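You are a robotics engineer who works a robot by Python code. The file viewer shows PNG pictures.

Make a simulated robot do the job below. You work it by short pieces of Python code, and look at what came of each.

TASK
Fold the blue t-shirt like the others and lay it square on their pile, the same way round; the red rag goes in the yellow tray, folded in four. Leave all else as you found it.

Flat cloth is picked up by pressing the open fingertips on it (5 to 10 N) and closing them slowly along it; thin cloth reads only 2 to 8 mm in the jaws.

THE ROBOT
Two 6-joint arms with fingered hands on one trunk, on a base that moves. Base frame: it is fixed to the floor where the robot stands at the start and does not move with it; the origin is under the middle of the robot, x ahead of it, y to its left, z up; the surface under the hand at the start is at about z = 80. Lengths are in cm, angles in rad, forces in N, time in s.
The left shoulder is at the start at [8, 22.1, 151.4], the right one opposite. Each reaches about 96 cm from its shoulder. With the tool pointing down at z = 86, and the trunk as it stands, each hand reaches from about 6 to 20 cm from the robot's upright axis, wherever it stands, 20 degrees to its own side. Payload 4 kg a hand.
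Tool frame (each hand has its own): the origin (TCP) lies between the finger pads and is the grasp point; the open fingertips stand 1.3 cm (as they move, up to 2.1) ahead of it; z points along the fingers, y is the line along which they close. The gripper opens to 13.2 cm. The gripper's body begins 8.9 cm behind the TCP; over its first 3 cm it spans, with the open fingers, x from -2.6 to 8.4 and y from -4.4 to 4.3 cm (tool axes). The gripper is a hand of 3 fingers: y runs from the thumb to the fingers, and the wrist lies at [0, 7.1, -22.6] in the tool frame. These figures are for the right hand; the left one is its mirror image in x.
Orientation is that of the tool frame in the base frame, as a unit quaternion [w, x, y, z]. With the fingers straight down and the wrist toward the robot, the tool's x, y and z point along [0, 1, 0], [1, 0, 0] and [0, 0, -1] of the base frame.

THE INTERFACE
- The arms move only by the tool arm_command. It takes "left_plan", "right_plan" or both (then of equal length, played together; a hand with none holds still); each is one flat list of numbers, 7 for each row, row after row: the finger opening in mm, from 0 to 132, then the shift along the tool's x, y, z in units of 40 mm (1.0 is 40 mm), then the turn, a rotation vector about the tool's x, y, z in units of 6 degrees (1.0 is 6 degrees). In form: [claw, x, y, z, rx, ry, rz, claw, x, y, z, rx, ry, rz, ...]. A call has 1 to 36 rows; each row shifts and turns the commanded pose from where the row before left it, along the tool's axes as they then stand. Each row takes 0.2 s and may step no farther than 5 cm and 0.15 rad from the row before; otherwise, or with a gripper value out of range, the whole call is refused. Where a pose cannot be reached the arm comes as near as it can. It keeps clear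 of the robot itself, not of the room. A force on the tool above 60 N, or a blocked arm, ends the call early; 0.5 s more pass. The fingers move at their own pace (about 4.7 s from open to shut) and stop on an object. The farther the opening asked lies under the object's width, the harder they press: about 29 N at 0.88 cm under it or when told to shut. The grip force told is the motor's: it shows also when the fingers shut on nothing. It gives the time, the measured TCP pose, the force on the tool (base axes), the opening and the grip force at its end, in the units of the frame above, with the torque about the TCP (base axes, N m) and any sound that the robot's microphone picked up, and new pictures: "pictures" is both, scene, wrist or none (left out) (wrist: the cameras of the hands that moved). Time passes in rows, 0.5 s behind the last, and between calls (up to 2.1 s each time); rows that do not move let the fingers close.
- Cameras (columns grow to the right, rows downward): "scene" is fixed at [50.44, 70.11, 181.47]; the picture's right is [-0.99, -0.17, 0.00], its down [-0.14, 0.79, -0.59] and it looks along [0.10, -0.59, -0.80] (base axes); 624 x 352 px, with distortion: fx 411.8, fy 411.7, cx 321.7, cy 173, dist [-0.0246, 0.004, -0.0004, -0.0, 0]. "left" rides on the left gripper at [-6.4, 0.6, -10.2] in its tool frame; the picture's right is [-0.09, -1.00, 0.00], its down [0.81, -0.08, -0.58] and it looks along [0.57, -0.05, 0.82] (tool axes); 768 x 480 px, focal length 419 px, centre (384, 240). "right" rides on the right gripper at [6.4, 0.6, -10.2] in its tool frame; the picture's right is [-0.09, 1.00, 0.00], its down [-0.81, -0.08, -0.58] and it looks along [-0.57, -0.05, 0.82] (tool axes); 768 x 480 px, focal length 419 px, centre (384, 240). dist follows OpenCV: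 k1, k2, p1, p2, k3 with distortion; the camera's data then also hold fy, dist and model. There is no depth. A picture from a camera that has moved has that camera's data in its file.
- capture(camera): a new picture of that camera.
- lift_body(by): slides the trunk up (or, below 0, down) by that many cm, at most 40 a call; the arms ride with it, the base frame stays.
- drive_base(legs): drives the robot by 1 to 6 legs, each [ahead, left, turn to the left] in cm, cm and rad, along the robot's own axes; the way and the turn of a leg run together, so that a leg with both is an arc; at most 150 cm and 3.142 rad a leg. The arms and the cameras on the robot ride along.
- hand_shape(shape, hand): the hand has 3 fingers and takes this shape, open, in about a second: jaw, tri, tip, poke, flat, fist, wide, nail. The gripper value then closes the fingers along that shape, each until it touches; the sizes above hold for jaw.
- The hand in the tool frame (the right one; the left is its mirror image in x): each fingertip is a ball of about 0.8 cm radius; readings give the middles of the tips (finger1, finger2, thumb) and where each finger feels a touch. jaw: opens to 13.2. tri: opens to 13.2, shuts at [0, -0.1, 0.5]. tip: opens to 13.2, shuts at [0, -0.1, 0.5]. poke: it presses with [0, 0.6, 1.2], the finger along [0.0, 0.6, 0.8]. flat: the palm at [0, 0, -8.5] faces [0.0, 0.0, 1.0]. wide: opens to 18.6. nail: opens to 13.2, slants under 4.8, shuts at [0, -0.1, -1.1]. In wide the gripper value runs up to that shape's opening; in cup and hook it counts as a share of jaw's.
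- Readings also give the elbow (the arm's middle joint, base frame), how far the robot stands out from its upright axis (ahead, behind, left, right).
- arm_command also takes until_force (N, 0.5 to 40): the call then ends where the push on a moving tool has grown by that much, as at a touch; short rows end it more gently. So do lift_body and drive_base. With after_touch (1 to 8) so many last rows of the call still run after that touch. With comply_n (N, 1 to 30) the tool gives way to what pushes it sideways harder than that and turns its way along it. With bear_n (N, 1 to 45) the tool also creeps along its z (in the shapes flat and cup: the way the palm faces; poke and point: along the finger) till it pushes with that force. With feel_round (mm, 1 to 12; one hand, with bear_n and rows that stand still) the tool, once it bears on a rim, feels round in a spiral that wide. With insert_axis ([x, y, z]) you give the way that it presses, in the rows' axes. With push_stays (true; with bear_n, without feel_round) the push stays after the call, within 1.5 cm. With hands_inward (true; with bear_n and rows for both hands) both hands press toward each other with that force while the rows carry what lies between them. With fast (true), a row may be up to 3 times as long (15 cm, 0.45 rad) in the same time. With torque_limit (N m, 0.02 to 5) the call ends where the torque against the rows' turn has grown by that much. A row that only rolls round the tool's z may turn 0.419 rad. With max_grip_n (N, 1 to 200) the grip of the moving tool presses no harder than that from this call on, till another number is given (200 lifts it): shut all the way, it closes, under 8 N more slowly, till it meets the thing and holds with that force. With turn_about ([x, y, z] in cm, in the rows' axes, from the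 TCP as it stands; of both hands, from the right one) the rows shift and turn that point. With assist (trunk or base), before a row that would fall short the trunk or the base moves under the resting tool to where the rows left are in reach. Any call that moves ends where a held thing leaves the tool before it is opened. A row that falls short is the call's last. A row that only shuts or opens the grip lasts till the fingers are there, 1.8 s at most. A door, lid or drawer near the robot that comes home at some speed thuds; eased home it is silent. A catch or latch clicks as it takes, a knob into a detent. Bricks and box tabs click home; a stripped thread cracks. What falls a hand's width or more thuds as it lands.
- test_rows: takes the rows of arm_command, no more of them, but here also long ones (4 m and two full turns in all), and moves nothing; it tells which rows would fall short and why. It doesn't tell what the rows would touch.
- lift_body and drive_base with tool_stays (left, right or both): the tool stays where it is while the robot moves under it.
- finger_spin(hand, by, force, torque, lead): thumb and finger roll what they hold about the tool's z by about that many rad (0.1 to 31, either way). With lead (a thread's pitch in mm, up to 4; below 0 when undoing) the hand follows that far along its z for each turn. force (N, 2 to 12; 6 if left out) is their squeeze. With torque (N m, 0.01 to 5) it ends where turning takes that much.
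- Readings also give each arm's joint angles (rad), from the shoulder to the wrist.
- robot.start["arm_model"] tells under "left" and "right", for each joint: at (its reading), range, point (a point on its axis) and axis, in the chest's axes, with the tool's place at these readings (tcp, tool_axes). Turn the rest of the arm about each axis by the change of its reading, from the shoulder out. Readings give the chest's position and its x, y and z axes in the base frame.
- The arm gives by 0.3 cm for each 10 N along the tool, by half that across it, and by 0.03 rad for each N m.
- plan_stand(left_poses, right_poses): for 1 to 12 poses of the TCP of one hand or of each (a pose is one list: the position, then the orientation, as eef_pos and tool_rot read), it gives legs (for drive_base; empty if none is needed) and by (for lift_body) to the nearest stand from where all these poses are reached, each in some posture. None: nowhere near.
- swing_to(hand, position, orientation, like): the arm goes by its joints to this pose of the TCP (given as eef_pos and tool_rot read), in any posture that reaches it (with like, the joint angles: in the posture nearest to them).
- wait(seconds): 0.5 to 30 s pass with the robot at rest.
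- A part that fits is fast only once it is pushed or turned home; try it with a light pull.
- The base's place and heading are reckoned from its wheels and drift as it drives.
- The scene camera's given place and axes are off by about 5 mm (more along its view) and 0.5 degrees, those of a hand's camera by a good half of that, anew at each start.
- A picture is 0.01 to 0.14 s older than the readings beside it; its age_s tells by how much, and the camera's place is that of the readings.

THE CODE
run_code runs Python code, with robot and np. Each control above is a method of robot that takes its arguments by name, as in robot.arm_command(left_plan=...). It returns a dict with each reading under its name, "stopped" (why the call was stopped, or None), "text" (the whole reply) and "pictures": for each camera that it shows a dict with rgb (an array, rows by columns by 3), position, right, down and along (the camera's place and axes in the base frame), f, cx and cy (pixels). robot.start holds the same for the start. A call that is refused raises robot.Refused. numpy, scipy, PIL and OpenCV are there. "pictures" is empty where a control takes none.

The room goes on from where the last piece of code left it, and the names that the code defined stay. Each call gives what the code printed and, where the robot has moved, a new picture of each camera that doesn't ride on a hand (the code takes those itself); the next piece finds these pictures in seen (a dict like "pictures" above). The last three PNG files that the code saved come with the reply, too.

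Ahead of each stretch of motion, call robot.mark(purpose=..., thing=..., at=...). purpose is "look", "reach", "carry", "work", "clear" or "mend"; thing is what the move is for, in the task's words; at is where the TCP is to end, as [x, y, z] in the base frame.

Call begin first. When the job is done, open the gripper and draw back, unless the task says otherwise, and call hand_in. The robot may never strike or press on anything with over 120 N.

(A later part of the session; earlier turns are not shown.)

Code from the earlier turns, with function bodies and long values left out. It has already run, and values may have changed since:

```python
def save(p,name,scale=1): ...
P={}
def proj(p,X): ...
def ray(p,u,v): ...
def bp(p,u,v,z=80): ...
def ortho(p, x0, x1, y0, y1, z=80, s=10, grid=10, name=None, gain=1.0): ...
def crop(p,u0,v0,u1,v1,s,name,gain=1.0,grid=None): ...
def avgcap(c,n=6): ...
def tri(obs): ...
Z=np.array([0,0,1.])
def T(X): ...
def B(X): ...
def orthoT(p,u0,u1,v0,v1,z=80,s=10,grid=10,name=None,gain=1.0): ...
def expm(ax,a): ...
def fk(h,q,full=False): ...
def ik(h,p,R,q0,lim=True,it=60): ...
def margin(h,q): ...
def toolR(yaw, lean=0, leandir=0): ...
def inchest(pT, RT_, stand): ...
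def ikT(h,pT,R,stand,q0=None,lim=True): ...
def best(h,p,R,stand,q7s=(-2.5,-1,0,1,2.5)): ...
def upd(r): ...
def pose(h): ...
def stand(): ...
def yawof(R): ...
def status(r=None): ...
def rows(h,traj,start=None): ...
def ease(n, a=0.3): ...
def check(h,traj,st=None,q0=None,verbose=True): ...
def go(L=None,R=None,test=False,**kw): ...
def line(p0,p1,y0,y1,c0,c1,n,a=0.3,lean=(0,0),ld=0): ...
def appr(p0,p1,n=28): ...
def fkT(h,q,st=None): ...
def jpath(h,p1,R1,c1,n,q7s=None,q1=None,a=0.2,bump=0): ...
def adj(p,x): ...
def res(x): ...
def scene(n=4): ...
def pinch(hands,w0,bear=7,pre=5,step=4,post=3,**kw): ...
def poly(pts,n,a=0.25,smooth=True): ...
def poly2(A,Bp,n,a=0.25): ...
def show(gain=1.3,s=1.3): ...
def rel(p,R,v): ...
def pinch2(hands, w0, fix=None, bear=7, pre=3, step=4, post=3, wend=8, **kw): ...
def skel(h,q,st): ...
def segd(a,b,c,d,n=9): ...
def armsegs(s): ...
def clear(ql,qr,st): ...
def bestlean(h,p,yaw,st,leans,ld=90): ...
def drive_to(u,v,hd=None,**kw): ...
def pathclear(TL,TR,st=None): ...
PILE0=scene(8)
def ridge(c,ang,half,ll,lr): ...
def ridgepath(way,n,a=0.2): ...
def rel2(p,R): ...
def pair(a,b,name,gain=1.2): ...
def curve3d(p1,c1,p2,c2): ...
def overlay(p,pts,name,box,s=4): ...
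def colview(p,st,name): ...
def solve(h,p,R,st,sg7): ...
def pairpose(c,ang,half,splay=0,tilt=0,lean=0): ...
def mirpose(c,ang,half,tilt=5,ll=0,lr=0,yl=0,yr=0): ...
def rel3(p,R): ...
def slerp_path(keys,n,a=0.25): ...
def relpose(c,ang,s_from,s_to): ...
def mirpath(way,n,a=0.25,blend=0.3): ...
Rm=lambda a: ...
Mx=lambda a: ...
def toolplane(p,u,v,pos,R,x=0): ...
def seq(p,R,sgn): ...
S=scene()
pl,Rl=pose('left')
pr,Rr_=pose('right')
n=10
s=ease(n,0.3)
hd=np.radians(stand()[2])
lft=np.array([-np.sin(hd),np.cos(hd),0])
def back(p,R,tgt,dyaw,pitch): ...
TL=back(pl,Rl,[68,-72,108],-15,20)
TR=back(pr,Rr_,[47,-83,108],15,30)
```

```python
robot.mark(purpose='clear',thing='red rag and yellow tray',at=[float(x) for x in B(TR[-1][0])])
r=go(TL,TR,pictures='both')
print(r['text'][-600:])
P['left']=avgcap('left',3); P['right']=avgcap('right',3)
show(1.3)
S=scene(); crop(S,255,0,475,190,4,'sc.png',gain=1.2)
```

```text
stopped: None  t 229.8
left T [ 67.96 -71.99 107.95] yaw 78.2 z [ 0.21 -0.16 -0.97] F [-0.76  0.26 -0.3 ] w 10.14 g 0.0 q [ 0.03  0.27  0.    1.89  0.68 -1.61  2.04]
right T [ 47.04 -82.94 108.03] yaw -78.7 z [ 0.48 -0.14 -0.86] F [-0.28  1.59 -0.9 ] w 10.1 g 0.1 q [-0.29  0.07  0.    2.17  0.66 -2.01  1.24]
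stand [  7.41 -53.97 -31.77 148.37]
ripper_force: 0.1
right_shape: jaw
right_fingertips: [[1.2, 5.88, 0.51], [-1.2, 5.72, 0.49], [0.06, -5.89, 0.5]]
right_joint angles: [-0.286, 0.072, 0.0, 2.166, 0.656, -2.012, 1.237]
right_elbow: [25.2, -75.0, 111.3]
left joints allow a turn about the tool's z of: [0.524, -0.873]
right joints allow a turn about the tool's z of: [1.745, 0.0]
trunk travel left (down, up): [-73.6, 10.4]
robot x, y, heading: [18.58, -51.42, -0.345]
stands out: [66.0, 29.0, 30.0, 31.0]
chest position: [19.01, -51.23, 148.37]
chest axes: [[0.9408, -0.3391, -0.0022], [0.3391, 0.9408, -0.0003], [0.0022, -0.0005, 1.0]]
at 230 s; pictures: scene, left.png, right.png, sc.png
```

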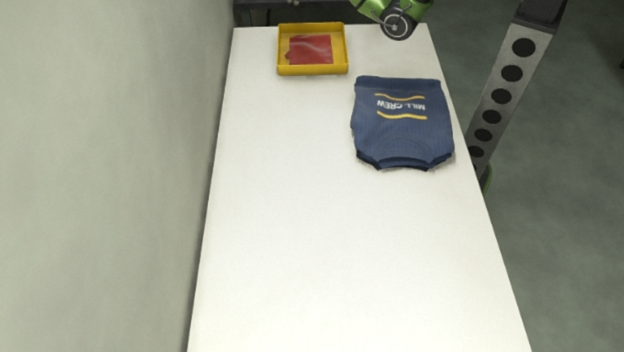

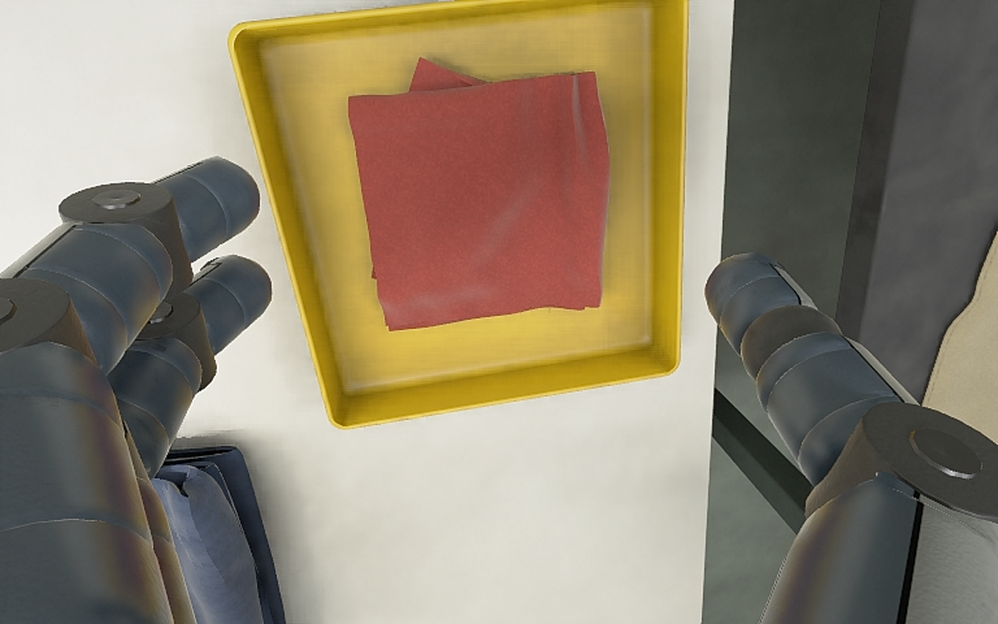

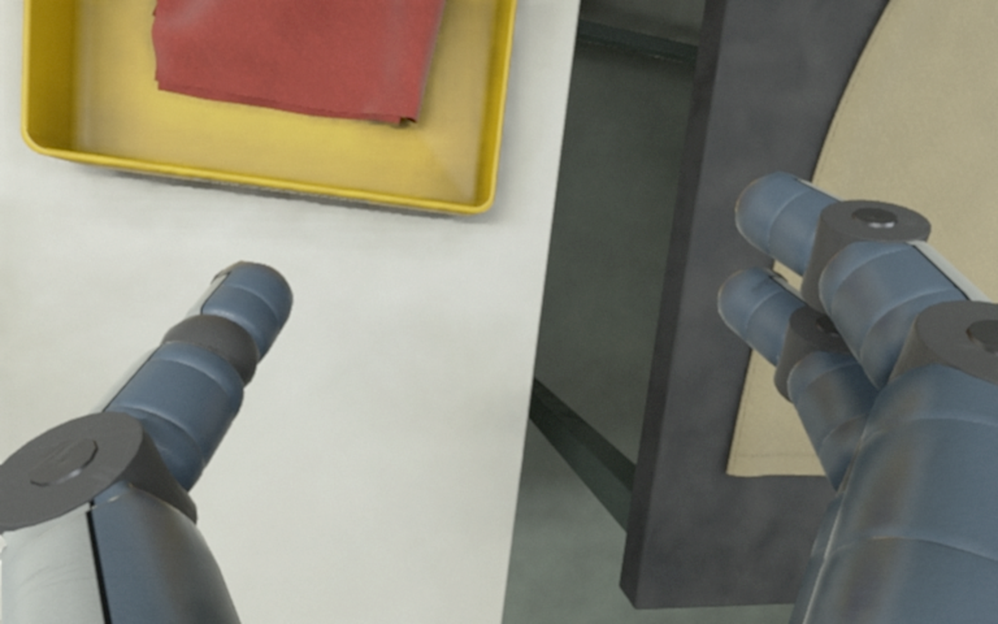

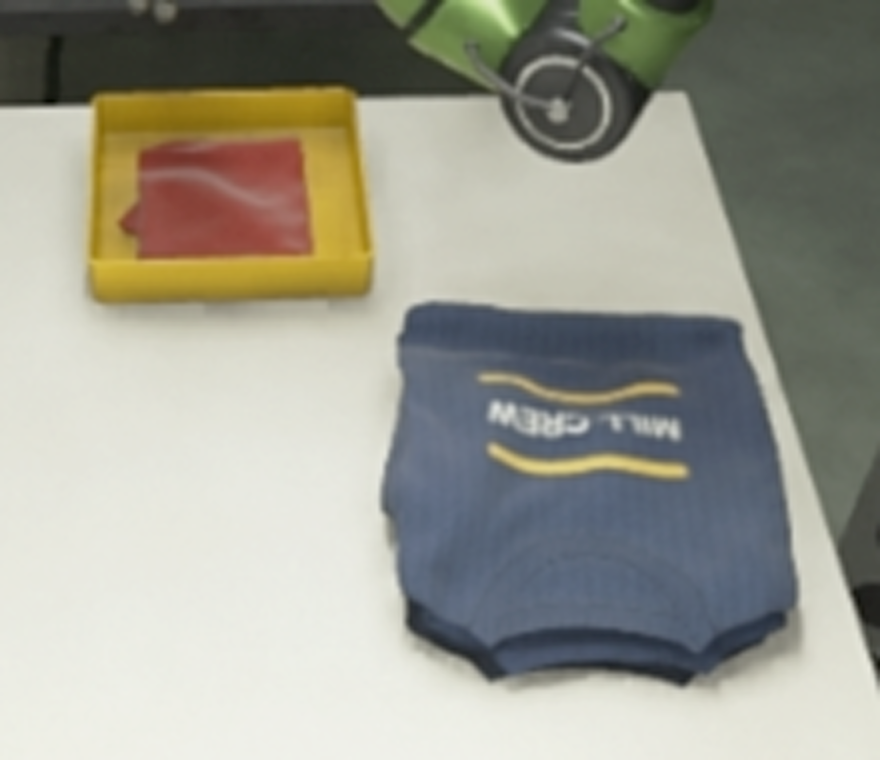

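Request:
hand_in()

```text
Handed in.
```

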